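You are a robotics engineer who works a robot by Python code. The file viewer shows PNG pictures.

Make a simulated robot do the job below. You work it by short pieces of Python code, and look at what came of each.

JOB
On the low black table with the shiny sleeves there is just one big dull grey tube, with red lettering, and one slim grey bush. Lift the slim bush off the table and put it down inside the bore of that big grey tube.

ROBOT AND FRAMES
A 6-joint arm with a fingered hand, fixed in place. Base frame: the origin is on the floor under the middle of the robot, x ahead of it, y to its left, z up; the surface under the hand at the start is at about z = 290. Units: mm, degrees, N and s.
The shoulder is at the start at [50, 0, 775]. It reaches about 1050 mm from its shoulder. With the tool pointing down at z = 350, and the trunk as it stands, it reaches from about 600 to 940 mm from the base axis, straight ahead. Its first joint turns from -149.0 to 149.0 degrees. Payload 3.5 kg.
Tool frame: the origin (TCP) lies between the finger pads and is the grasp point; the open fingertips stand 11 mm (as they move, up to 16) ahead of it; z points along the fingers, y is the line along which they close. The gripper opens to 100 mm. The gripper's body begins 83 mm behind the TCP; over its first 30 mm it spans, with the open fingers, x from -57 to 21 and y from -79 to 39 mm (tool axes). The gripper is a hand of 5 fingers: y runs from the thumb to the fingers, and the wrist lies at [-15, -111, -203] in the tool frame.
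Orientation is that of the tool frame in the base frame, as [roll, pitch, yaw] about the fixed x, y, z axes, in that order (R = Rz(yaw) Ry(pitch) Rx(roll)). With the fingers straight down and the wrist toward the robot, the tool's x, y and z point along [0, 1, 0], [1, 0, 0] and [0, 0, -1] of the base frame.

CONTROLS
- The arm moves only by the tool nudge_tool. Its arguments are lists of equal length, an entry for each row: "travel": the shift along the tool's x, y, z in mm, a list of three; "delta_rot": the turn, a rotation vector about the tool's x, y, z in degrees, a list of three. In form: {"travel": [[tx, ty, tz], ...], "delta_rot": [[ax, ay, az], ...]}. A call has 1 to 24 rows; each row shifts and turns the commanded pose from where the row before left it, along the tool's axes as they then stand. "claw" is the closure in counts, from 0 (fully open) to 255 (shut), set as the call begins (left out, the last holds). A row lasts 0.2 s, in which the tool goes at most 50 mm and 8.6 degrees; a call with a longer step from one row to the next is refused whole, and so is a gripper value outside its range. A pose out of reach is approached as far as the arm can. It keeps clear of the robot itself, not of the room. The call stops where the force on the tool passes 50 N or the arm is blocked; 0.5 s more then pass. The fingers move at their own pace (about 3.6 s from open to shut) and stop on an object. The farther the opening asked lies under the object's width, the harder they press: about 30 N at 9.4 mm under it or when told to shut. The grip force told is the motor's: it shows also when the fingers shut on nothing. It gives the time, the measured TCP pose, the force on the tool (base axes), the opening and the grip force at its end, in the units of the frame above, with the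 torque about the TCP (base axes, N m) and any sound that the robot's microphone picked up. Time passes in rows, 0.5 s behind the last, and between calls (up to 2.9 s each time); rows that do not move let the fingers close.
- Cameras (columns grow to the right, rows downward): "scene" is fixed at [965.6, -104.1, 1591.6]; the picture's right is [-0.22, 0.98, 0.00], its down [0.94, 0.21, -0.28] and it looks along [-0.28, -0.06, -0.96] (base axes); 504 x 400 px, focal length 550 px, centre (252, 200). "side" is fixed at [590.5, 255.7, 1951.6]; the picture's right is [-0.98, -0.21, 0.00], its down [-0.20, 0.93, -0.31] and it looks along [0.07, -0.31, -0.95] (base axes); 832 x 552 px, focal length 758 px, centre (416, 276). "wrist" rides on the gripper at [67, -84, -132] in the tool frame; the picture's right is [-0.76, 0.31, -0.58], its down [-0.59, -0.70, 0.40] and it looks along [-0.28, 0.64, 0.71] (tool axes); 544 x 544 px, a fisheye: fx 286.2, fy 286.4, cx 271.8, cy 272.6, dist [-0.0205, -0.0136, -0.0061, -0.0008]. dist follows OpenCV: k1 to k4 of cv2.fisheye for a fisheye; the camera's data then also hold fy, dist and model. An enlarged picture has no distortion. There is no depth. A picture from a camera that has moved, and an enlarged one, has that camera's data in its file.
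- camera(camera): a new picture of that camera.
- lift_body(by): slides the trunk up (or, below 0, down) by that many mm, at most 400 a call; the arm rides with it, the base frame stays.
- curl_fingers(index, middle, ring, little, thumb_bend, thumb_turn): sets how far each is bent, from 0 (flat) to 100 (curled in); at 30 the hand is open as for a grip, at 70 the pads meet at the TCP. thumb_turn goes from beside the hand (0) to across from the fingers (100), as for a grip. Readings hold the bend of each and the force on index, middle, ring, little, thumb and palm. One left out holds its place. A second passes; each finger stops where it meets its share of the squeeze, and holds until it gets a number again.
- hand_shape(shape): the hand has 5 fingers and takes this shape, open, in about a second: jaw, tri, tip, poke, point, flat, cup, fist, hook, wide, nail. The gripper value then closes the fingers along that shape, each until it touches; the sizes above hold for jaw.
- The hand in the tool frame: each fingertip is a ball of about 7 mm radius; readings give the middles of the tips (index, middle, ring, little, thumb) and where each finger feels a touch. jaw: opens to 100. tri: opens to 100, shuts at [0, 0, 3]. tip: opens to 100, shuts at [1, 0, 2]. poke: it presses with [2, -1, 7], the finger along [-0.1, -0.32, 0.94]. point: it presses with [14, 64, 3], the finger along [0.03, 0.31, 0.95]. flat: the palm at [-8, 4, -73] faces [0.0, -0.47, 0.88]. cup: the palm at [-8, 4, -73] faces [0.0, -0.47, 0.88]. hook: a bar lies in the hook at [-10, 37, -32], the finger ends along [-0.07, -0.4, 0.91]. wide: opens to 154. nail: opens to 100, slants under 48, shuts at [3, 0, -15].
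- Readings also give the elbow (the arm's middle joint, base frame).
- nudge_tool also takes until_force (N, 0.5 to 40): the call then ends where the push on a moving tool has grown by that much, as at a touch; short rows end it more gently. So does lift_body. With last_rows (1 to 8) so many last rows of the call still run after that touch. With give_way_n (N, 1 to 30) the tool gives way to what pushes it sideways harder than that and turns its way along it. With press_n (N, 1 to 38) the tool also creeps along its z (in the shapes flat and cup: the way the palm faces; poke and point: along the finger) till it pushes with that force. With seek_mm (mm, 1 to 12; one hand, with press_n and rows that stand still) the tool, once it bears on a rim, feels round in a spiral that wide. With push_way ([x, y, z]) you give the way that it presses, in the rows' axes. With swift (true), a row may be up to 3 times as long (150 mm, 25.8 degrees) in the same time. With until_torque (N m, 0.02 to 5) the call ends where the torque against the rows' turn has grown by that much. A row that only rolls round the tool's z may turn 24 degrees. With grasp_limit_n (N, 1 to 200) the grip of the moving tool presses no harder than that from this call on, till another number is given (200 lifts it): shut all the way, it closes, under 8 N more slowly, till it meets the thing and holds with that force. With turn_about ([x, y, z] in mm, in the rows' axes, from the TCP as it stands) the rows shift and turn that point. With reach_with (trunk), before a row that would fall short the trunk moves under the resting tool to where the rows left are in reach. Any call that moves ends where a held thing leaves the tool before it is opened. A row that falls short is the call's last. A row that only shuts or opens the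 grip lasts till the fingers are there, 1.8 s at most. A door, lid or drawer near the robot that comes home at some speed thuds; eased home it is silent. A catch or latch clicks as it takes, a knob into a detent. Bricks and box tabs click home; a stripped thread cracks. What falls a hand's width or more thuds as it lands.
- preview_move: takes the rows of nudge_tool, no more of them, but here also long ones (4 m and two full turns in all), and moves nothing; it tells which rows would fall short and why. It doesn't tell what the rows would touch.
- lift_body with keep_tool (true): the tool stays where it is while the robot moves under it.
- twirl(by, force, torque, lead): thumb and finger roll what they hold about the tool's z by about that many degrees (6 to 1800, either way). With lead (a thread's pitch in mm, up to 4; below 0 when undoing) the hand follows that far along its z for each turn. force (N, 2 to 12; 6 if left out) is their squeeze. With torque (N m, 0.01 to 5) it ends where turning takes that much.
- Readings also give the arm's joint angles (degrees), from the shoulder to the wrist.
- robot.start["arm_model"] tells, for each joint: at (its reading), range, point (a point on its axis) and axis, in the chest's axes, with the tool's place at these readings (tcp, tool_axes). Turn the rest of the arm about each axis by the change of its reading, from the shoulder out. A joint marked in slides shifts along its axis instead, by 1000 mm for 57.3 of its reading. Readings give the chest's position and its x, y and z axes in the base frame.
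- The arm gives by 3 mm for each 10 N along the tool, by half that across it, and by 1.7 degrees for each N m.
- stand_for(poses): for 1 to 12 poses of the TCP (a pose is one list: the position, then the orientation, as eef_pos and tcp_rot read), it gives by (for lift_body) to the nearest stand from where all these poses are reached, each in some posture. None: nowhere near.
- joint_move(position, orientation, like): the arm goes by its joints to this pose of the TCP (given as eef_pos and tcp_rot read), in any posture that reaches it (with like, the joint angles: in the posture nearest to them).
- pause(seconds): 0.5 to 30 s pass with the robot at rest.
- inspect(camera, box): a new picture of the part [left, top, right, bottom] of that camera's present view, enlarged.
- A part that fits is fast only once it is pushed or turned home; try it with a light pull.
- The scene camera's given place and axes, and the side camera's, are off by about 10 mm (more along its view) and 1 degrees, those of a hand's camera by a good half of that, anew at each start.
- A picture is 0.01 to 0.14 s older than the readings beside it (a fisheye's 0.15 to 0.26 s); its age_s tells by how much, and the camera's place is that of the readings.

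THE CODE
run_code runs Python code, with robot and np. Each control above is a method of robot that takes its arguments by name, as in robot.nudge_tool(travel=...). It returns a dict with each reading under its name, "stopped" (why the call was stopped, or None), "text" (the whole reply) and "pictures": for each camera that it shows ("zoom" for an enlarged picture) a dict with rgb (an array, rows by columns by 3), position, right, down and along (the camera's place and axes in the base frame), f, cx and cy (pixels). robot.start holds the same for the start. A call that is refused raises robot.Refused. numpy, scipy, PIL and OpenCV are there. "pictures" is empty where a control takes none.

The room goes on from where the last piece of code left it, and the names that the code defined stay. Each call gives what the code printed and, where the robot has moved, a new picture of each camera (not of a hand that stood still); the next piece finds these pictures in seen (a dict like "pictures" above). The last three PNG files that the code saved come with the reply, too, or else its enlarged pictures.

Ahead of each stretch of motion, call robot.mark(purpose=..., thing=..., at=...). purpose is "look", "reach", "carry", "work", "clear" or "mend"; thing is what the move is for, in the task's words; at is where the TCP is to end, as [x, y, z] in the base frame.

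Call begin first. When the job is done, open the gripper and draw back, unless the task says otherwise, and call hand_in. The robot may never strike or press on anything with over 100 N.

Request:
begin()

```text
The code runs in /workdir/runs/start0.
time: 0.0
eef_pos: [736.2, -102.2, 732.0]
tcp_rot: [-180.0, 0.0, 89.9]
wrist_force: [0.2, 0.6, 0.2]
ft_torque: [0.0, 0.03, 0.01]
gripper_width: 99.6
grasp_force: 0.0
shape: jaw
bend: [30.0, 30.0, 30.0, 30.0, 30.0, 98.0]
finger forces: [0.1, 0.0, 0.1, 0.0, 0.0, 0.1]
fingertips: [[6.3, 55.0, 0.1], [-10.9, 56.8, 4.1], [-27.6, 57.7, -0.2], [-43.0, 53.1, -21.3], [0.0, -57.9, 2.2]]
joint angles: [11.5, 104.5, 0.0, 7.2, 7.4, -68.3, -12.0]
elbow: [528.7, -100.3, 903.1]
trunk travel left (down, up): [-270.0, 440.0]
chest position: [0.6, 0.6, 783.5]
chest axes: [[1.0, 0.0, -0.0008], [0.0, 1.0, -0.0004], [0.0008, 0.0004, 1.0]]
at 0 s; pictures: scene, wrist, side
```

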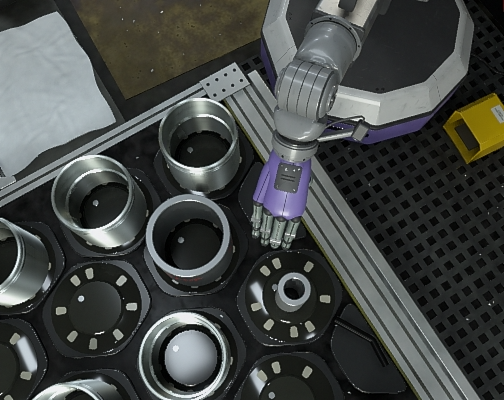

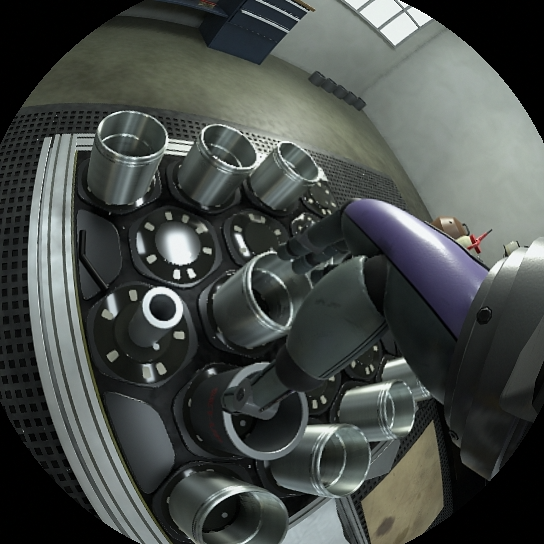

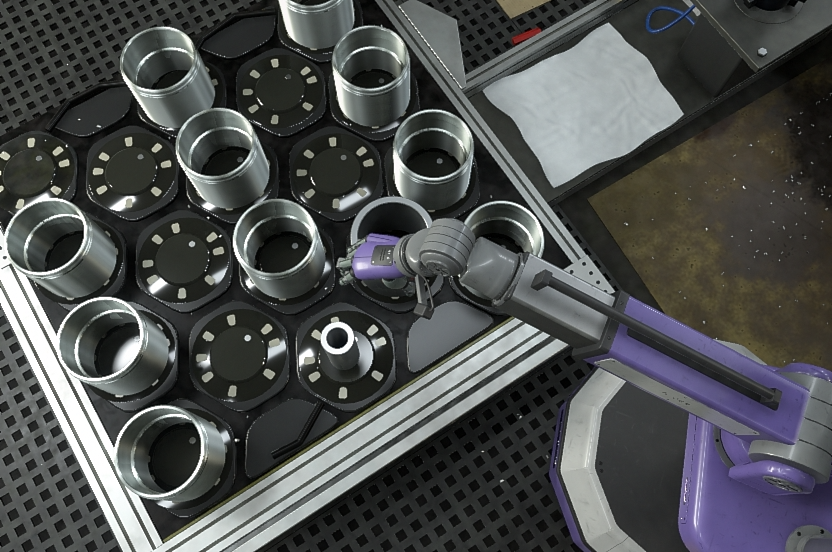

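```python
from PIL import Image
import cv2
print(robot.start.keys())
print(robot.start['arm_model'])
for k,p in robot.start['pictures'].items():
    print(k,{a:b for a,b in p.items() if a!='rgb'})
z1=robot.inspect(camera='scene',box=[235,240,355,360])
z2=robot.inspect(camera='side',box=[285,295,405,415])
z3=robot.inspect(camera='wrist',box=[85,260,215,390])
for z in (z1,z2,z3):
    for k,p in z['pictures'].items():
        print(k,p['rgb'].shape,{a:b for a,b in p.items() if a!='rgb'})
```

```text
dict_keys(['stopped', 'text', 'time', 'eef_pos', 'tcp_rot', 'wrist_force', 'ft_torque', 'gripper_width', 'grasp_force', 'shape', 'bend', 'finger forces', 'fingertips', 'joint angles', 'elbow', 'trunk travel left (down, up)', 'chest position', 'chest axes', 'pictures', 'arm_model'])
{'at': [11.53, 104.53, 0.0, 7.2, 7.43, -68.25, -12.01], 'range': [[-147.0, 147.0], [38.0, 138.0], [0.0, 0.0], [0.0, 19.0], [-164.0, 164.0], [-115.0, 115.0], [-172.0, 172.0]], 'point': [[49.5, -0.2, -138.6], [49.4, -0.3, -8.6], [390.8, -70.0, 81.9], [529.0, -98.2, 118.6], [529.0, -98.2, 118.6], [623.8, -117.5, 143.7], [663.0, -117.5, 91.8]], 'axis': [[0.0008, 0.0004, -1.0], [-0.1998, -0.9798, -0.0005], [0.0, 0.0, 0.0], [0.9483, -0.1935, 0.2515], [0.9483, -0.1935, 0.2515], [-0.1662, -0.978, -0.1258], [0.6025, 0.0002, -0.7981]], 'slides': [False, False, False, True, False, False, False], 'tcp': [735.2, -102.4, -59.1], 'tool_axes': [[0.0001, 1.0, 0.0004], [1.0, -0.0001, 0.0008], [0.0008, 0.0004, -1.0]]}
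scene {'position': array([ 965.6, -104.1, 1591.6]), 'right': array([-0.216 ,  0.9764,  0.    ]), 'down': array([ 0.9366,  0.2072, -0.2825]), 'along': array([-0.2758, -0.061 , -0.9593]), 'f': 549.5, 'cx': 252.0, 'cy': 200.0, 'age_s': 0.071}
wrist {'position': array([652.7, -35. , 864.7]), 'right': array([ 0.308 , -0.7571,  0.5762]), 'down': array([-0.7042, -0.5886, -0.3969]), 'along': array([ 0.6397, -0.2835, -0.7144]), 'f': 286.2, 'cx': 271.8, 'cy': 272.6, 'fy': 286.4, 'dist': array([-0.0205, -0.0136, -0.0061, -0.0008]), 'model': 'fisheye', 'age_s': 0.248}
side {'position': array([ 590.5,  255.7, 1951.6]), 'right': array([-0.9781, -0.2081,  0.    ]), 'down': array([-0.1975,  0.9285, -0.3143]), 'along': array([ 0.0654, -0.3074, -0.9493]), 'f': 758.3, 'cx': 416.0, 'cy': 276.0, 'age_s': 0.112}
zoom (400, 504, 3) {'position': array([ 965.6, -104.1, 1591.6]), 'right': array([-0.216 ,  0.9764,  0.    ]), 'down': array([ 0.9366,  0.2072, -0.2825]), 'along': array([-0.2758, -0.061 , -0.9593]), 'f': 1831.7, 'cx': 108.7, 'cy': -133.3, 'age_s': 0.071}
zoom (552, 832, 3) {'position': array([ 590.5,  255.7, 1951.6]), 'right': array([-0.9781, -0.2081,  0.    ]), 'down': array([-0.1975,  0.9285, -0.3143]), 'along': array([ 0.0654, -0.3074, -0.9493]), 'f': 3488.2, 'cx': 742.6, 'cy': -87.4, 'age_s': 0.112}
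zoom (544, 544, 3) {'position': array([652.7, -35. , 864.7]), 'right': array([ 0.308 , -0.7571,  0.5762]), 'down': array([-0.7042, -0.5886, -0.3969]), 'along': array([ 0.6397, -0.2835, -0.7144]), 'f': 841.9, 'cx': 713.6, 'cy': 69.9, 'age_s': 0.248}
at 0 s; pictures: 002_zoom.png, 003_zoom.png, 004_zoom.png
```

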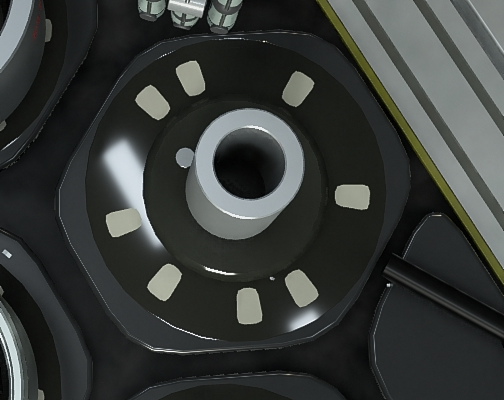

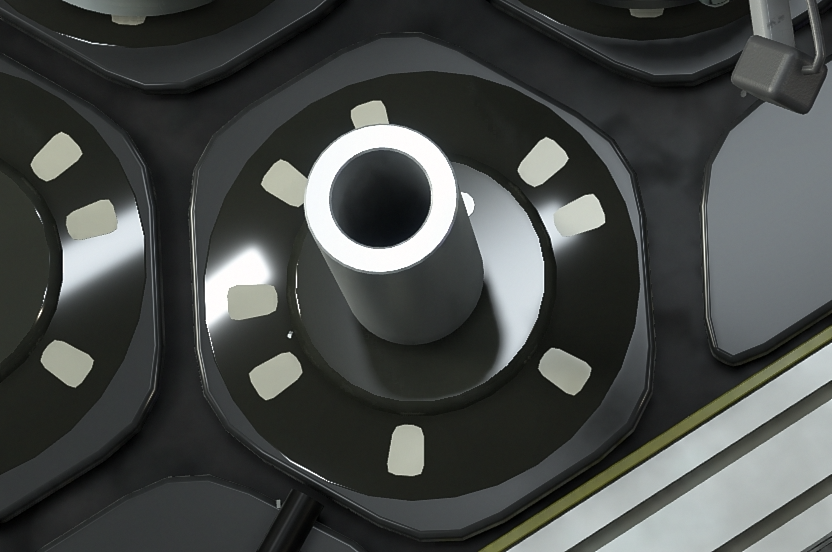

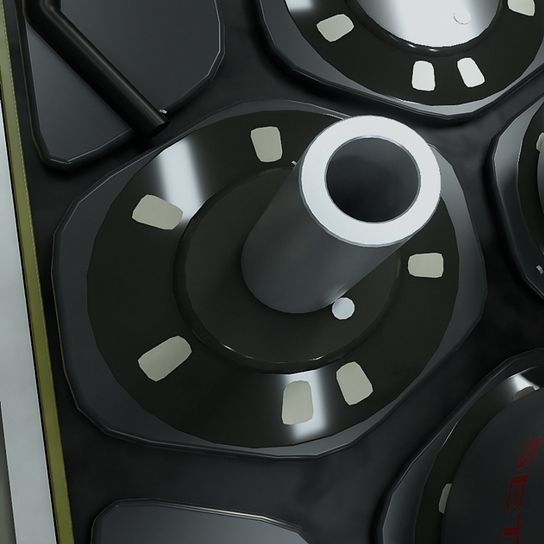

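```python
t1=robot.inspect(camera='scene',box=[130,180,250,300])
t2=robot.inspect(camera='side',box=[335,185,465,315])
t3=robot.inspect(camera='wrist',box=[170,340,320,490])
for z in (t1,t2,t3):
    for k,p in z['pictures'].items():
        print(k,p['rgb'].shape,{a:b for a,b in p.items() if a!='rgb'})
```

```text
zoom (400, 504, 3) {'position': array([ 965.6, -104.1, 1591.6]), 'right': array([-0.216 ,  0.9764,  0.    ]), 'down': array([ 0.9366,  0.2072, -0.2825]), 'along': array([-0.2758, -0.061 , -0.9593]), 'f': 1831.7, 'cx': 458.7, 'cy': 66.7, 'age_s': 0.071}
zoom (552, 832, 3) {'position': array([ 590.5,  255.7, 1951.6]), 'right': array([-0.9781, -0.2081,  0.    ]), 'down': array([-0.1975,  0.9285, -0.3143]), 'along': array([ 0.0654, -0.3074, -0.9493]), 'f': 3219.9, 'cx': 483.9, 'cy': 386.4, 'age_s': 0.112}
zoom (544, 544, 3) {'position': array([652.7, -35. , 864.7]), 'right': array([ 0.308 , -0.7571,  0.5762]), 'down': array([-0.7042, -0.5886, -0.3969]), 'along': array([ 0.6397, -0.2835, -0.7144]), 'f': 670.9, 'cx': 363.3, 'cy': -161.9, 'age_s': 0.248}
at 0 s; pictures: 005_zoom.png, 006_zoom.png, 007_zoom.png
```

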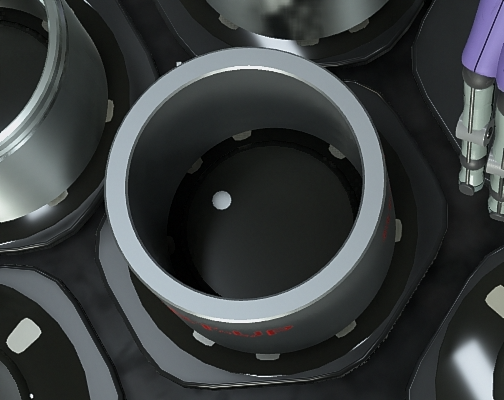

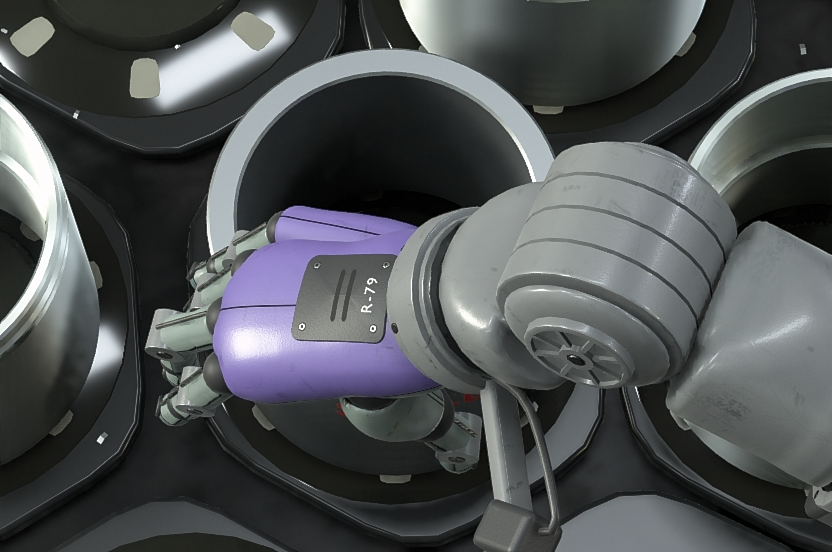

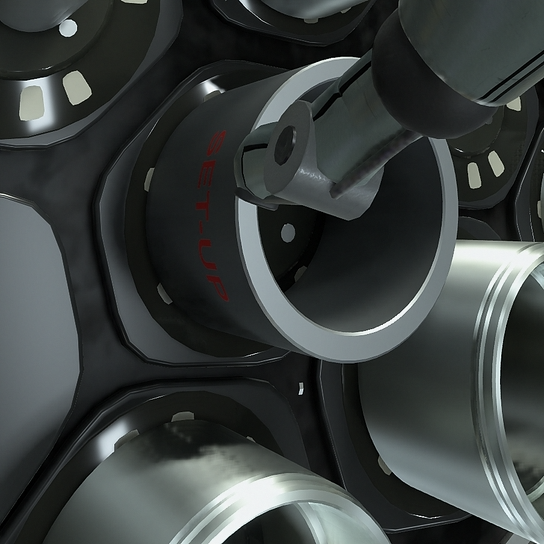

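```python
from scipy.optimize import least_squares
from scipy.spatial.transform import Rotation as Rot
def P(z): return z['pictures']['zoom']
def ray(p,uv):
    u,v=uv
    if p.get('model')=='fisheye':
        K=np.array([[p['f'],0,p['cx']],[0,p['fy'],p['cy']],[0,0,1]])
        x,y=cv2.fisheye.undistortPoints(np.array([[[u,v]]],float),K,np.array(p['dist']))[0,0]
    else:
        x,y=(u-p['cx'])/p['f'],(v-p['cy'])/p['f']
    d=p['right']*x+p['down']*y+p['along']
    return np.array(p['position'],float),d/np.linalg.norm(d)
def tri(obs):
    A=np.zeros((3,3));b=np.zeros(3)
    rs=[ray(p,uv) for p,uv in obs]
    for o,d in rs:
        M=np.eye(3)-np.outer(d,d);A+=M;b+=M@o
    X=np.linalg.solve(A,b)
    return X,[round(float(np.linalg.norm(np.cross(X-o,d))),1) for o,d in rs]
def atz(p,uv,z):
    o,d=ray(p,uv);return o+d*(z-o[2])/d[2]
np.set_printoptions(precision=1,suppress=True)
feat={'A':[(190,78),(580,214),(298,402)],'B':[(152,102),(543,161),(354,383)],'C':[(122,223),None,(426,265)],'E':[(249,306),(252,301),None],
'F':[(302,288),(276,375),(266,144)],'G':[(352,196),(406,450),(157,212)],'H':[(298,89),(565,371),(164,358)],'dot':[(184,157.5),None,(343,308)],
'top':[(250,163),(381,198),(371,180)]}
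for k,v in feat.items():
    print(k,tri([(P(z),uv) for z,uv in zip((z1,z2,z3),v) if uv]))
print('tube dot',tri([(P(t1),(222,200)),(P(t3),(288,233))]))
print('tube top',tri([(P(t1),(246,184)),(P(t2),(386,226)),(P(t3),(347,208))]))
```

```text
A (array([744.4, -97.4, 360.1]), [1.4, 1.6, 0.4])
B (array([ 766.2, -118.5,  357.9]), [0.6, 2.0, 1.7])
C (array([ 848. , -120.4,  336.6]), [0.5, 0.5])
E (array([884.1, -27.7, 355.1]), [0.0, 0.0])
F (array([864.3,   1.8, 333.6]), [4.4, 4.0, 4.2])
G (array([797.6,  22.7, 339.5]), [4.6, 1.9, 4.7])
H (array([735.1, -26.8, 352.9]), [3.9, 0.7, 4.3])
dot (array([797.6, -89.8, 352.1]), [0.6, 0.6])
top (array([812.1, -54.6, 495.4]), [2.7, 4.5, 3.3])
tube dot (array([ 744.1, -315.9,  354.3]), [7.5, 7.5])
tube top (array([ 752.8, -287.4,  473.5]), [5.4, 7.3, 7.7])
at 0 s; pictures: none, as the robot has not moved
```

```python
def mosaic(cam,W,H,S=4,region=None):
    base=robot.camera(camera=cam)['pictures'][cam]
    out=np.zeros((H*S,W*S,3),np.uint8)
    w,h=W//S,H//S
    for i in range(S):
        for j in range(S):
            if region and not (region[0]<(i+1)*w and i*w<region[2] and region[1]<(j+1)*h and j*h<region[3]): continue
            p=P(robot.inspect(camera=cam,box=[i*w,j*h,(i+1)*w,(j+1)*h]))
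            out[j*H:(j+1)*H,i*W:(i+1)*W]=p['rgb']
    q=dict(base);q['rgb']=out;q['f']=base['f']*S;q['cx']=base['cx']*S;q['cy']=base['cy']*S
    return q
MS=mosaic('scene',504,400)
MD=mosaic('side',832,552)
Image.fromarray(MS['rgb']).save('ms.png');Image.fromarray(MD['rgb']).save('md.png')
W0=robot.start['pictures']['wrist']
Image.fromarray(W0['rgb']).resize((1632,1632),Image.LANCZOS).save('w0.png')
```

```text
at 0 s; pictures: w0.png
```

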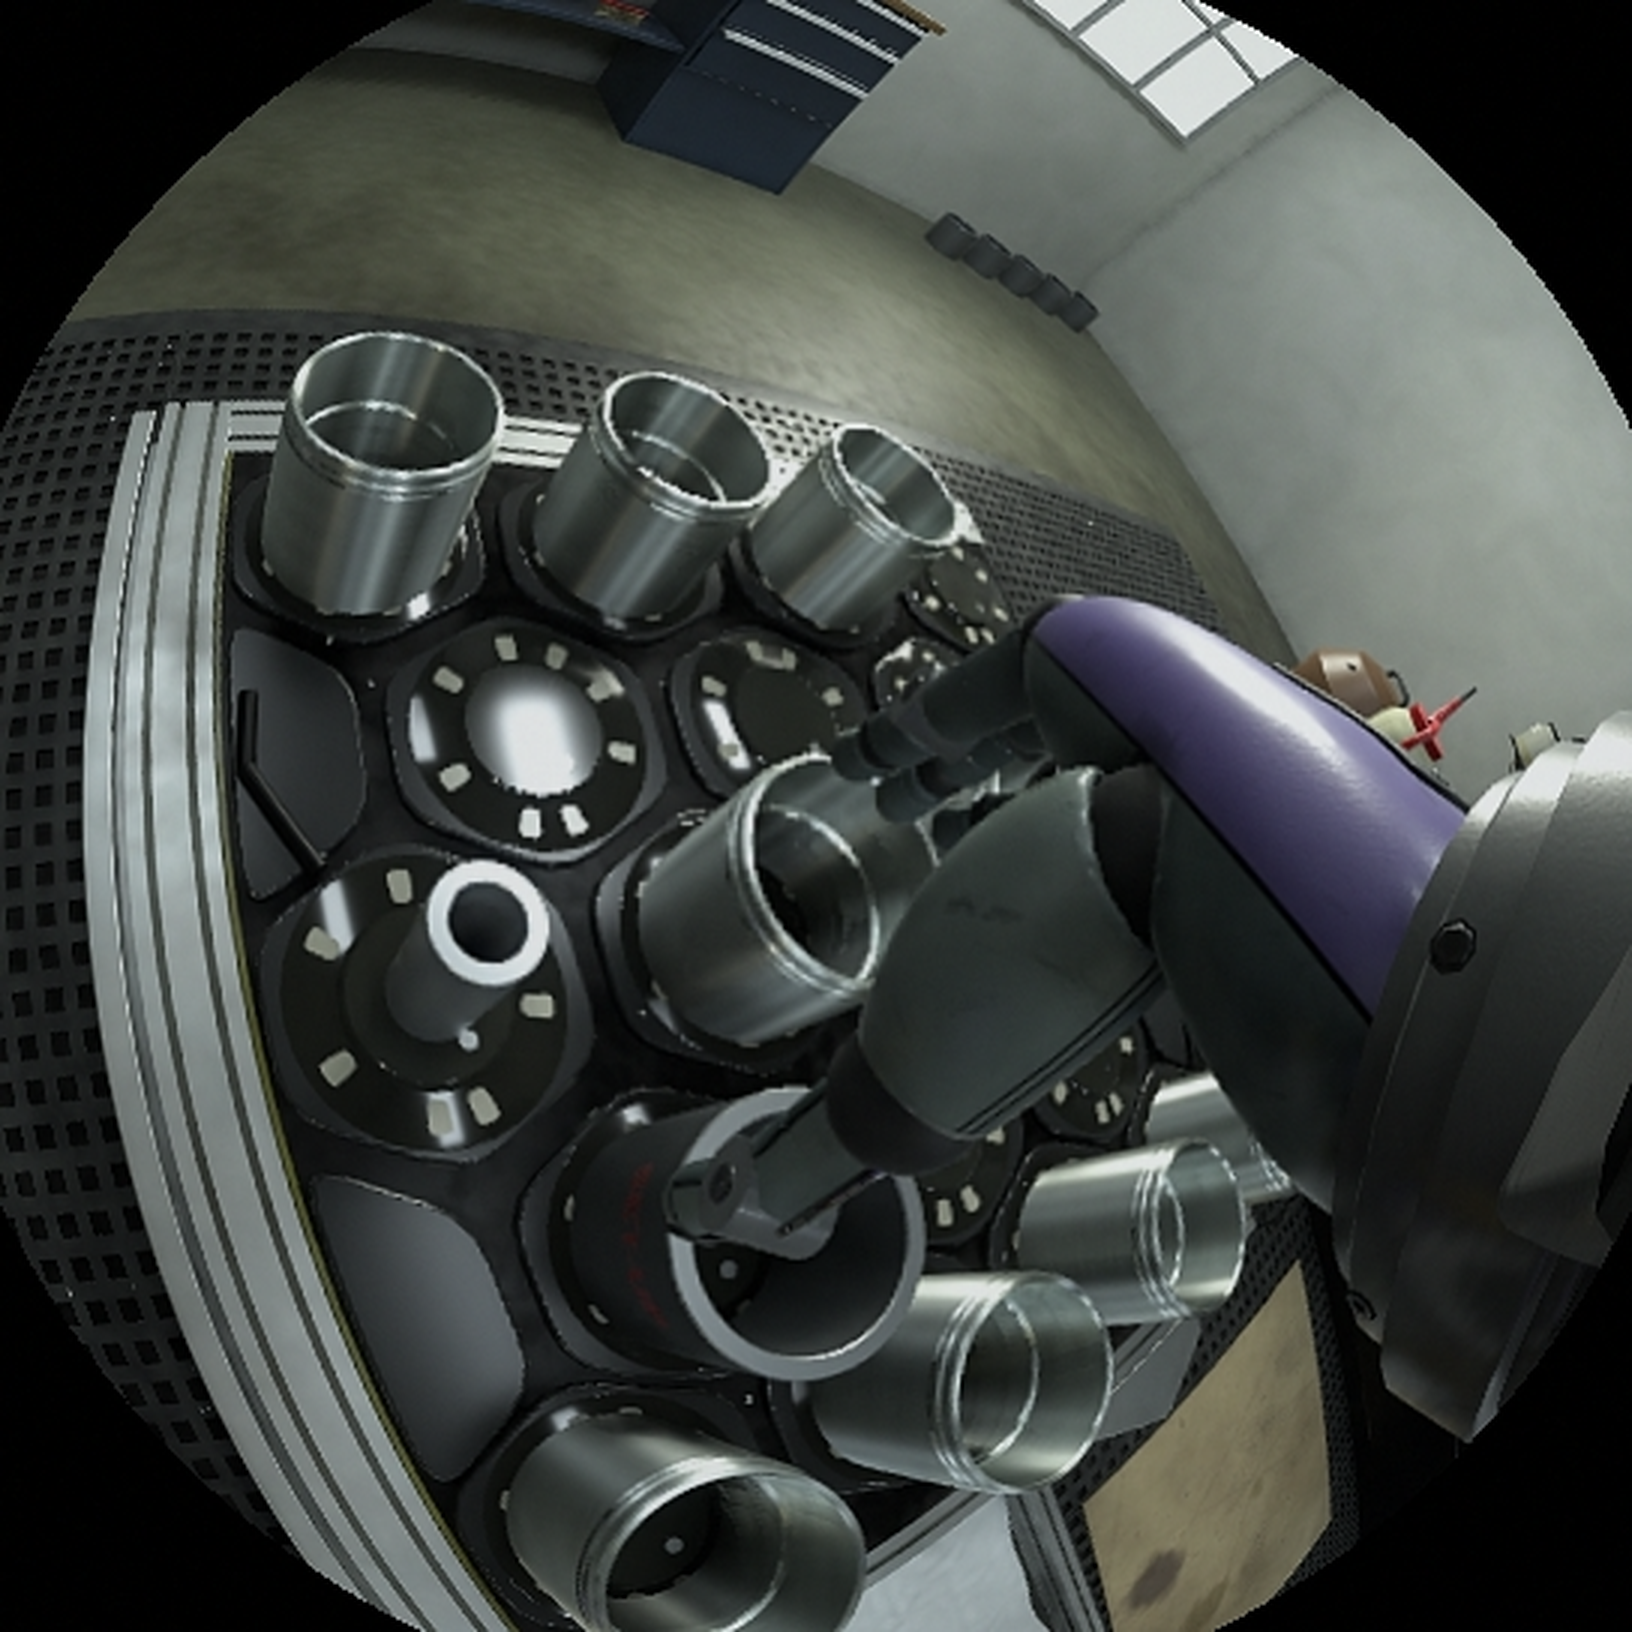

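View /workdir/runs/start0/ms.png

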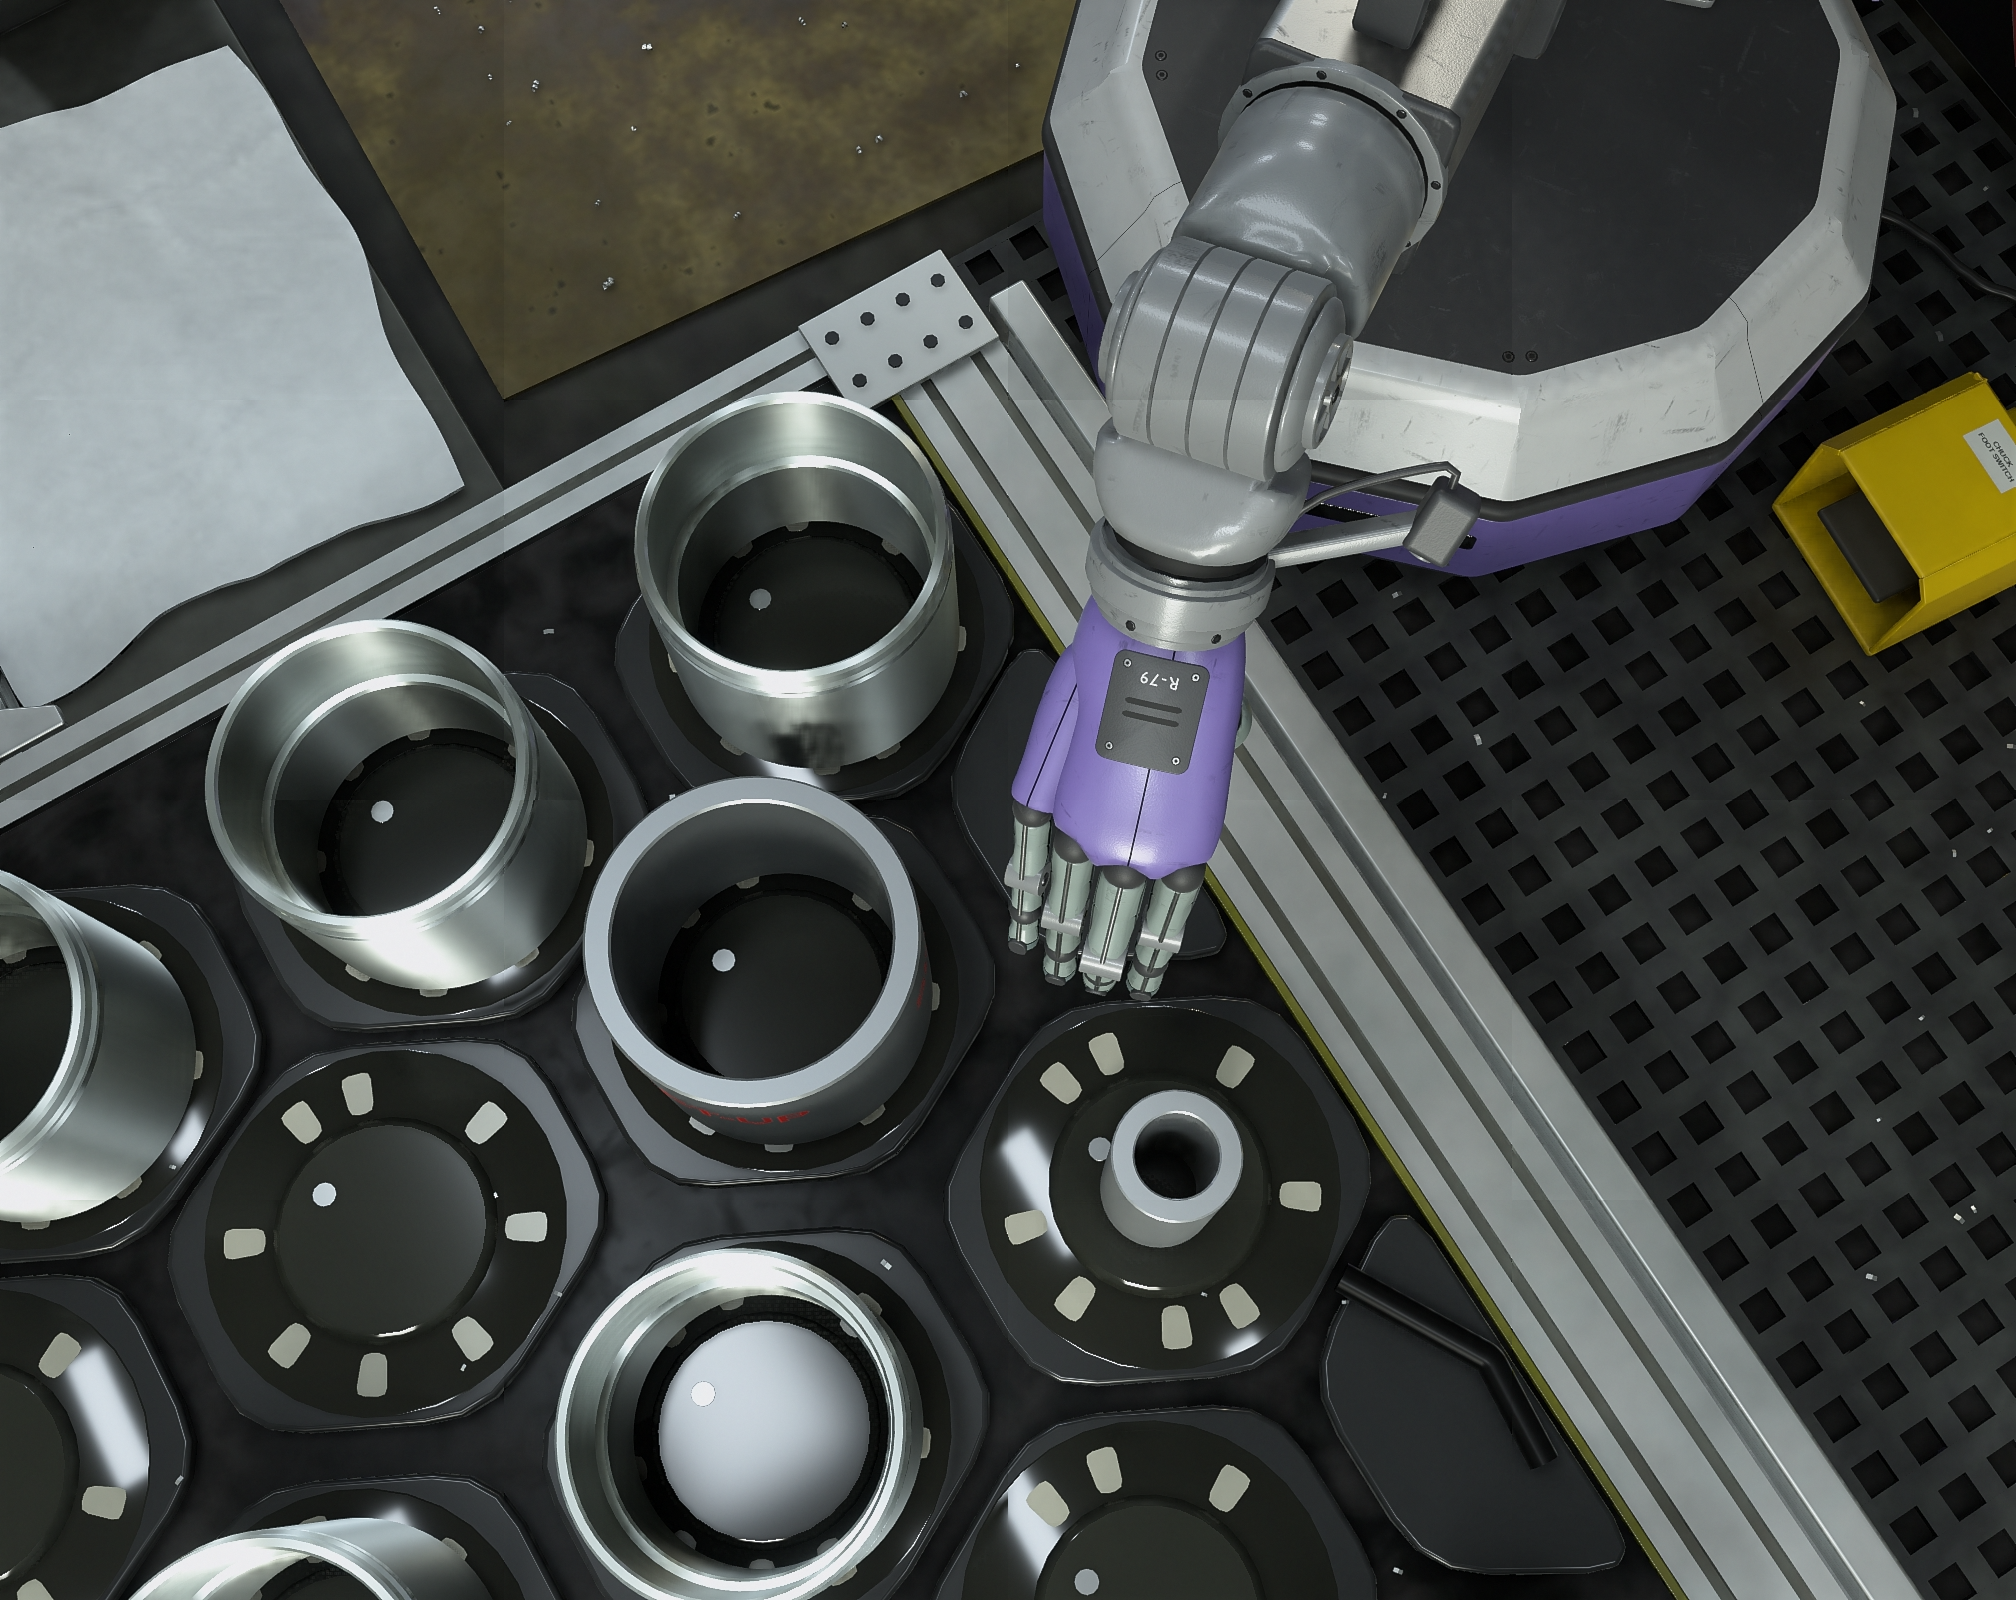

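View /workdir/runs/start0/md.png

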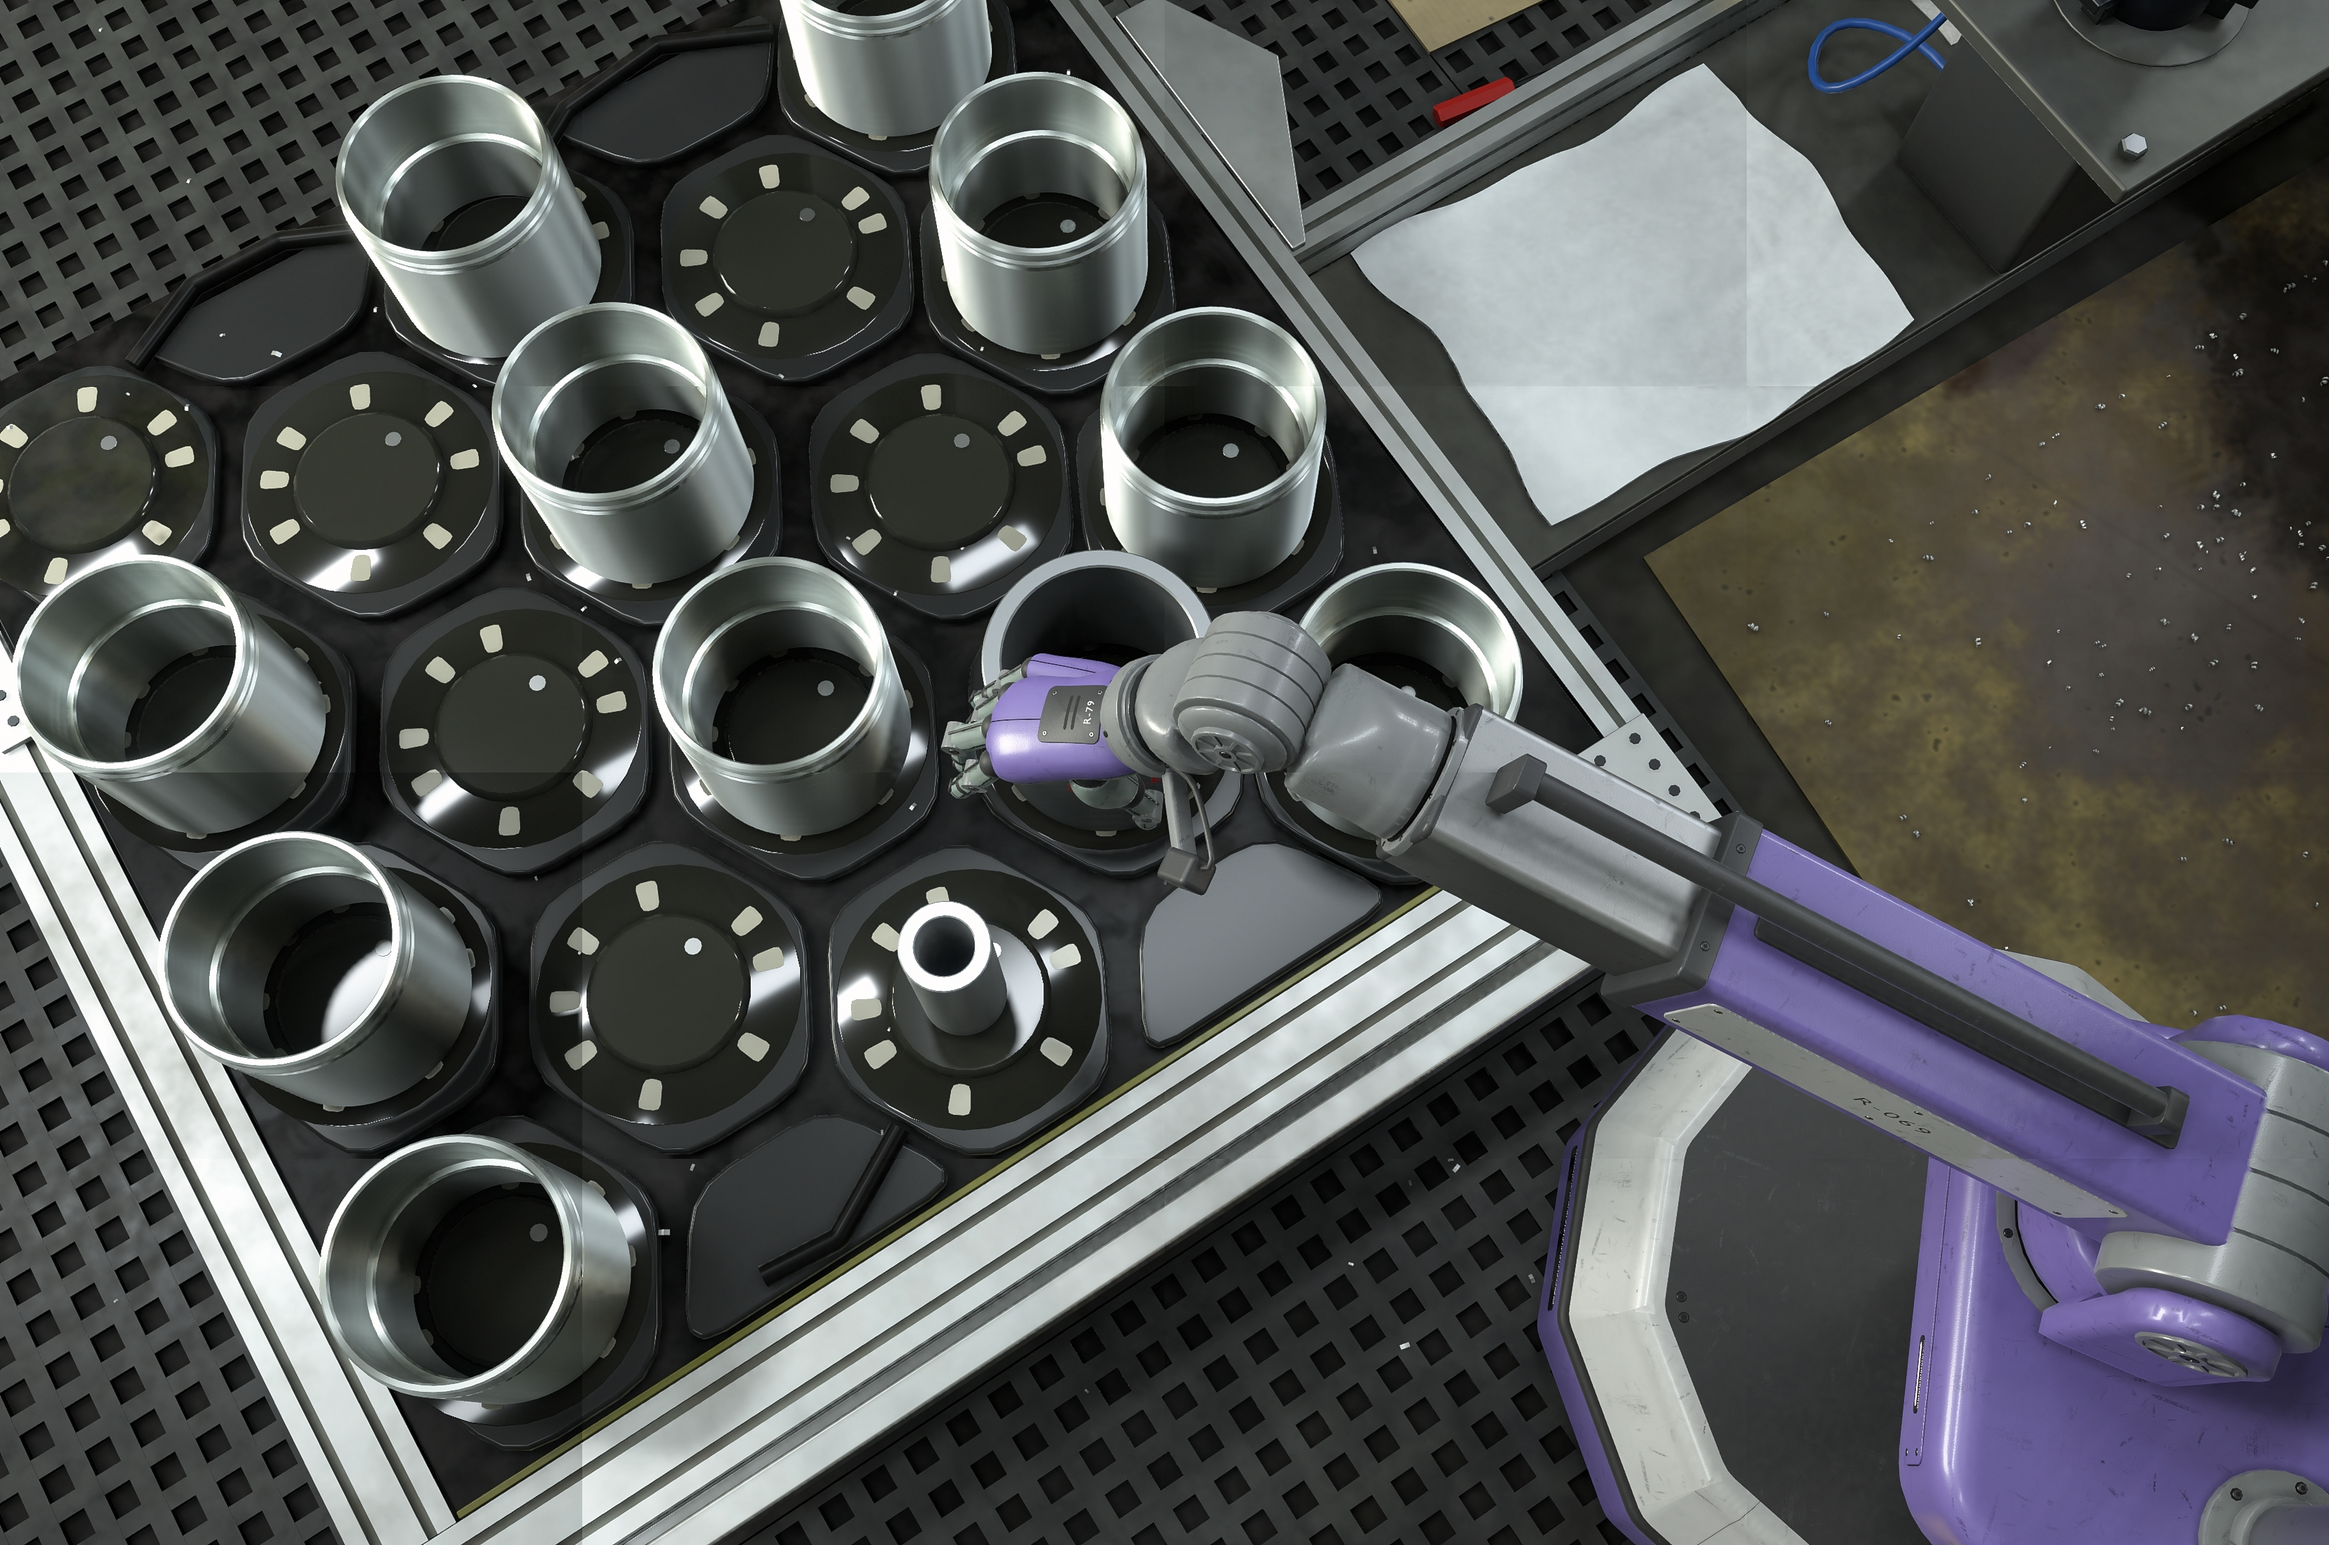

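```python
k=3328/2364
def S(u,v): return ('scene',MS,(u,v))
def D(u,v): return ('side',MD,(u*k,v*k))
def Wf(u,v): return ('wrist',W0,(u/3,v/3))
def Z3(u,v): return ('wrist',P(z3),(u,v))
def T3(u,v): return ('wrist',P(t3),(u,v))
def T2(u,v): return ('side',P(t2),(u,v))
def Z2(u,v): return ('side',P(z2),(u,v))
F={
'd_tube':[S(723,960),T3(288,233)],'d_S1':[S(760,599),Wf(674,1545)],'d_S2':[S(382,811),D(1249,457)],'d_N1':[S(324,1194),D(976,447)],
'd_S3':[S(703,1394),D(838,698)],'d_N2':[S(1086,1582),D(703,960),Z3(461,18)],'d_b':[S(1099,1149),Z3(343,308)],
'p1A':[S(357,1093),D(1046,462),Wf(946,1208)],'p1B':[S(301,1122),D(1027,429),Wf(970,1199)],'p1C':[S(244,1243),D(945,403)],'p1D':[S(289,1346),D(876,437)],
'p1E':[S(372,1375),D(857,490)],'p1F':[S(472,1338),D(876,552)],'p1G':[S(526,1226),D(954,578)],'p1H':[S(487,1123),D(1027,546)],
'p2A':[S(1104,1469),D(779,973),Z3(424,76)],'p2B':[S(1047,1504),D(758,934),Z3(471,72)],'p2H':[S(1229,1488),D(764,1063),Z3(334,28)],
'p2G':[D(660,1110),Wf(448,680)],'p2F':[D(589,1070),Wf(506,646)],'p2E':[D(573,1017),Wf(556,655)],'p2C':[D(657,909),Wf(622,752)],
'pbA':[S(1106,1053),Z2(580,214),Z3(298,402)],'pbB':[S(1061,1083),Z2(543,161),Z3(354,383)],'pbC':[S(1025,1227),Z3(426,265)],'pbE':[S(1177,1327),Z2(252,301)],
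'pbF':[S(1239,1306),Z2(276,375),Z3(266,144)],'pbG':[S(1300,1196),Z2(406,450),Z3(157,212)],'pbH':[S(1235,1067),Z2(565,371),Z3(164,358)],
'h1':[S(832,338),D(1659,749)],'h2':[S(867,319),D(1679,776)],'h3':[S(902,299),D(1699,802)],'h4':[S(860,380),D(1624,772)],
'c1':[S(228,46),D(1942,323)],'c2':[S(464,487),D(1576,532)],'floor':[S(505,399),D(1669,566)],
's1':[S(1128,663),T2(386,265)],'s2':[S(1195,678),T2(373,329)],'s3':[S(1109,745),T2(317,266)],'s4':[S(1176,761),T2(302,327)],
'top':[S(1177,1156),Z2(381,198),Z3(371.5,179.5)],
}
def Rm(rpy): return Rot.from_euler('xyz',rpy,degrees=True).as_matrix()
R0=Rm(robot.start['tcp_rot']);p0=np.array(robot.start['eef_pos'])
tips=[p0+R0@np.array(t) for t in robot.start['fingertips']]
cams=['scene','side','wrist']
def corr(p,c):
    B=np.array([p['right'],p['down'],p['along']]).T
    B2=B@Rot.from_rotvec(np.radians(c[3:6])).as_matrix()
    q=dict(p);q['position']=p['position']+B@c[:3];q['right'],q['down'],q['along']=B2.T
    return q
def proj(p,X):
    X=np.atleast_2d(X)
    B=np.array([p['right'],p['down'],p['along']]);c=(X-p['position'])@B.T
    if p.get('model')=='fisheye':
        r=np.hypot(c[:,0],c[:,1]);th=np.arctan2(r,c[:,2]);d=p['dist']
        td=th*(1+d[0]*th**2+d[1]*th**4+d[2]*th**6+d[3]*th**8)
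        return np.c_[p['cx']+p['f']*td*c[:,0]/r,p['cy']+p['fy']*td*c[:,1]/r]
    return np.c_[p['cx']+p['f']*c[:,0]/c[:,2],p['cy']+p['f']*c[:,1]/c[:,2]]
def BA(F,known=[]):
    names=list(F)
    X0=np.array([tri([(p,uv) for c,p,uv in F[n]])[0] for n in names])
    ob=[]
    for i,n in enumerate(names):
        for c,p,uv in F[n]:
            B=np.array([p['right'],p['down'],p['along']]).T
            o,d=ray(p,uv);ob.append((i,cams.index(c),o,B,np.linalg.solve(B,d),(1.0/p['f'] if p.get('model')!='fisheye' else 0.7/p['f'])))
    for X,(c,p,uv),s in known:
        B=np.array([p['right'],p['down'],p['along']]).T
        o,d=ray(p,uv);ob.append((X,cams.index(c),o,B,np.linalg.solve(B,d),s/np.linalg.norm(X-o)))
    def res(x):
        C=x[:18].reshape(3,6);X=x[20:].reshape(-1,3);r=[]
        RR=Rot.from_rotvec(np.radians(C[:,3:])).as_matrix()
        for i,c,o,B,d,s in ob:
            Xi=X[i] if isinstance(i,int) else i
            v=RR[c].T@(np.linalg.solve(B,Xi-o)-C[c,:3]);v/=np.linalg.norm(v)
            r+=list((v-d/np.linalg.norm(d))/s)
        for c,s in enumerate((1,1,.6)):
            r+=list(C[c]/(s*np.array([6,6,10,.6,.6,.6])))
        for i,n in enumerate(names):
            if n[0]=='d': r.append((X[i,2]-x[18])/0.5)
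            if n[0]=='p': r.append((X[i,2]-x[19])/0.7)
            if n=='floor': r.append(X[i,2]/4)
        return np.array(r)
    s=least_squares(res,np.r_[np.zeros(18),350,345,X0.ravel()],loss='soft_l1',x_scale='jac')
    cov=np.linalg.inv(s.jac.T@s.jac);sd=np.sqrt(np.diag(cov))
    return s,dict(zip(cams,s.x[:18].reshape(3,6))),dict(zip(names,s.x[20:].reshape(-1,3))),dict(zip(names,sd[20:].reshape(-1,3)))
s,C,X,SD=BA(F)
np.set_printoptions(precision=2)
print(s.cost,len(s.fun),np.abs(s.fun).max(),s.x[18:20]);print(C)
for n in X: print(n,X[n],SD[n])
print(proj(corr(MS,C['scene']),tips),proj(corr(P(t2),C['side']),tips),3*proj(corr(W0,C['wrist']),tips),3*proj(W0,tips))
```

```text
23.62130332486796 330 2.599348475901832 [295.66 289.82]
{'scene': array([ 0.25,  7.55,  0.3 , -0.49, -0.63, -1.1 ]), 'side': array([-2.86,  4.51,  1.08, -0.2 , -0.06, -0.1 ]), 'wrist': array([ 1.45,  2.68, -8.24, -0.03,  0.02,  0.85])}
d_tube [ 752.79 -338.94  295.67] [6.27 5.17 5.15]
d_S1 [ 524.54 -379.    295.66] [6.73 5.69 5.15]
d_S2 [ 712.61 -566.87  295.64] [6.97 5.95 5.14]
d_N1 [ 941.65 -527.28  295.65] [6.87 5.73 5.15]
d_S3 [ 997.61 -281.92  295.69] [6.24 5.11 5.15]
d_N2 [1044.28  -47.35  295.58] [6.   4.99 5.16]
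d_b [809.63 -94.12 295.7 ] [5.84 4.81 5.15]
p1A [ 881.   -528.86  289.95] [6.86 5.77 5.11]
p1B [ 904.46 -555.89  289.71] [6.96 5.88 5.1 ]
p1C [ 979.21 -565.42  289.75] [7.06 5.97 5.1 ]
p1D [1028.65 -521.19  289.86] [6.96 5.85 5.11]
p1E [1032.28 -469.64  289.73] [6.8  5.68 5.11]
p1F [1000.58 -418.75  289.82] [6.72 5.61 5.12]
p1G [ 931.51 -408.37  289.85] [6.5  5.39 5.11]
p1H [ 879.05 -449.07  289.82] [6.58 5.49 5.11]
p2A [984.03 -50.94 289.99] [5.93 4.93 5.12]
p2B [1009.52  -77.9   290.01] [5.97 4.96 5.13]
p2H [976.8   20.17 289.63] [5.9  4.95 5.13]
p2G [1045.7    72.87  289.84] [6.03 5.13 5.11]
p2F [1108.52   54.5   289.89] [6.15 5.25 5.12]
p2E [1133.12   16.86  289.88] [6.21 5.29 5.12]
p2C [1093.5   -80.83  289.81] [6.16 5.17 5.12]
pbA [ 752.4  -102.93  289.89] [5.86 4.86 5.1 ]
pbB [ 776.01 -125.07  289.86] [5.86 4.85 5.1 ]
pbC [ 862.67 -125.83  289.68] [5.89 4.84 5.12]
pbE [897.39 -27.78 289.9 ] [5.82 4.86 5.12]
pbF [877.15   4.54 289.72] [5.8  4.86 5.11]
pbG [807.54  26.48 289.84] [5.78 4.87 5.11]
pbH [742.11 -26.58 289.67] [5.8  4.87 5.1 ]
h1 [ 332.55 -384.39  283.16] [6.93 6.33 5.23]
h2 [ 312.86 -365.71  281.07] [6.94 6.39 5.33]
h3 [ 294.12 -346.51  282.67] [6.94 6.43 5.38]
h4 [ 357.6  -358.74  283.13] [6.81 6.19 5.22]
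c1 [  88.48 -969.66   64.67] [ 9.95 10.02  6.6 ]
c2 [ 407.03 -672.85   57.32] [8.14 7.88 7.16]
floor [ 306.09 -684.79   -0.14] [8.46 7.88 3.91]
s1 [ 712.19 -126.31  858.41] [4.99 3.78 5.48]
s2 [ 711.53 -102.14  856.67] [4.95 3.77 5.43]
s3 [ 738.41 -126.37  842.72] [5.   3.77 5.54]
s4 [ 738.5  -102.06  842.69] [4.97 3.76 5.5 ]
top [823.43 -55.54 454.64] [5.49 4.43 5.11]
[[1143.    969.32]
 [1099.4   965.57]
 [1058.32  955.74]
 [1023.49  924.08]
 [1188.78  704.86]] [[184.16 406.71]
 [191.01 368.82]
 [197.88 326.27]
 [213.96 275.08]
 [465.43 450.99]] [[ 858.91  769.07]
 [ 901.89  811.58]
 [ 960.27  839.81]
 [1057.56  855.44]
 [ 706.42 1223.96]] [[ 867.99  779.67]
 [ 911.57  824.08]
 [ 971.41  854.04]
 [1072.34  872.24]
 [ 703.99 1256.93]]
at 0 s; pictures: none, as the robot has not moved
```

```python
def circ(c,r,n=90):
    a=np.linspace(0,2*np.pi,n);return np.c_[c[0]+r*np.cos(a),c[1]+r*np.sin(a),np.full(n,c[2])]
def fitc(obs,x0,fixz=None):
    def res(x):
        z=x[2] if fixz is None else fixz
        return [np.linalg.norm(atz(corr(p,C[c]),uv,z)[:2]-x[:2])-x[3] for c,p,uv in obs]+[1e-3*(x[2]-(fixz or x[2]))]
    s=least_squares(res,x0);return s.x,np.abs(s.fun).max()
def T1(u,v): return ('scene',P(t1),(u,v))
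print('tube outer',fitc([S(585,940),S(920,935),S(752,777),S(752,1104),S(633,824),T2(390,49),T2(207,220),T2(260,101),T2(510,95),T3(458,210),T3(345,362),T3(237,220),T3(340,57)],[750,-290,450,85]))
print('tube inner',fitc([S(610,940),S(896,935),S(752,800),S(752,1080),T2(390,73),T2(234,215),T3(345,336),T3(441,210),T3(258,220)],[750,-290,450,75]))
print('bush outer',fitc([Z2(305,198),Z2(457,198),Z2(381,125),Z2(381,272),Z3(301,180),Z3(441,180),Z3(368,116),Z3(372,245),S(1112,1156),S(1243,1156),S(1177,1091),S(1177,1222)],[823,-55,455,33]))
print('bush inner',fitc([Z2(330,198),Z2(432,198),Z2(381,148),Z2(381,248),Z3(325,180),Z3(420,180),Z3(370,136),Z3(372,222),S(1133,1156),S(1221,1156)],[823,-55,455,23]))
print('bush bottom',fitc([Z2(415,345),Z2(484,275),Z2(465,323),Z2(365,322),Z3(241,260),Z3(300,313),Z3(260,298),S(1160,1247),S(1101,1190)],[823,-55,295,33]))
print('S3',fitc([S(557,1440),S(736,1249),S(914,1430),D(664,675),D(900,675),D(782,566),D(782,785)],[1000,-250,450,85]))
def overlay(c,p,curves=[],pts=[],name='o.png',up=1):
    q=corr(p,C[c]);im=cv2.resize(p['rgb'],None,fx=up,fy=up,interpolation=cv2.INTER_CUBIC).copy()
    for cu in curves: cv2.polylines(im,[(proj(q,cu)*up).round().astype(np.int32)],False,(0,255,0),1)
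    for t in pts: cv2.circle(im,tuple(int(round(a*up)) for a in proj(q,t)[0]),3,(255,0,0),-1)
    Image.fromarray(im).save(name)
h1=robot.inspect(camera='scene',box=[240,190,320,260]);h2=robot.inspect(camera='side',box=[325,220,445,305]);h3=robot.inspect(camera='wrist',box=[200,220,400,420])
overlay('scene',P(h1),[],tips,'o1.png');overlay('side',P(h2),[],tips,'o2.png');overlay('wrist',P(h3),[],tips,'o3.png',2)
```

```text
tube outer (array([ 763.07, -298.92,  449.53,   88.9 ]), np.float64(1.8100357345901443))
tube inner (array([ 763.14, -299.24,  447.18,   75.68]), np.float64(1.6589241670571369))
bush outer (array([823.53, -55.6 , 456.34,  33.25]), np.float64(0.7183857036257209))
bush inner (array([823.33, -55.62, 457.03,  22.38]), np.float64(0.5097055528152232))
bush bottom (array([823.03, -55.52, 297.88,  33.63]), np.float64(1.3158065994615171))
S3 (array([1005.6 , -240.41,  451.7 ,   87.79]), np.float64(1.530356422727948))
at 0 s; pictures: o1.png, o2.png, o3.png
```

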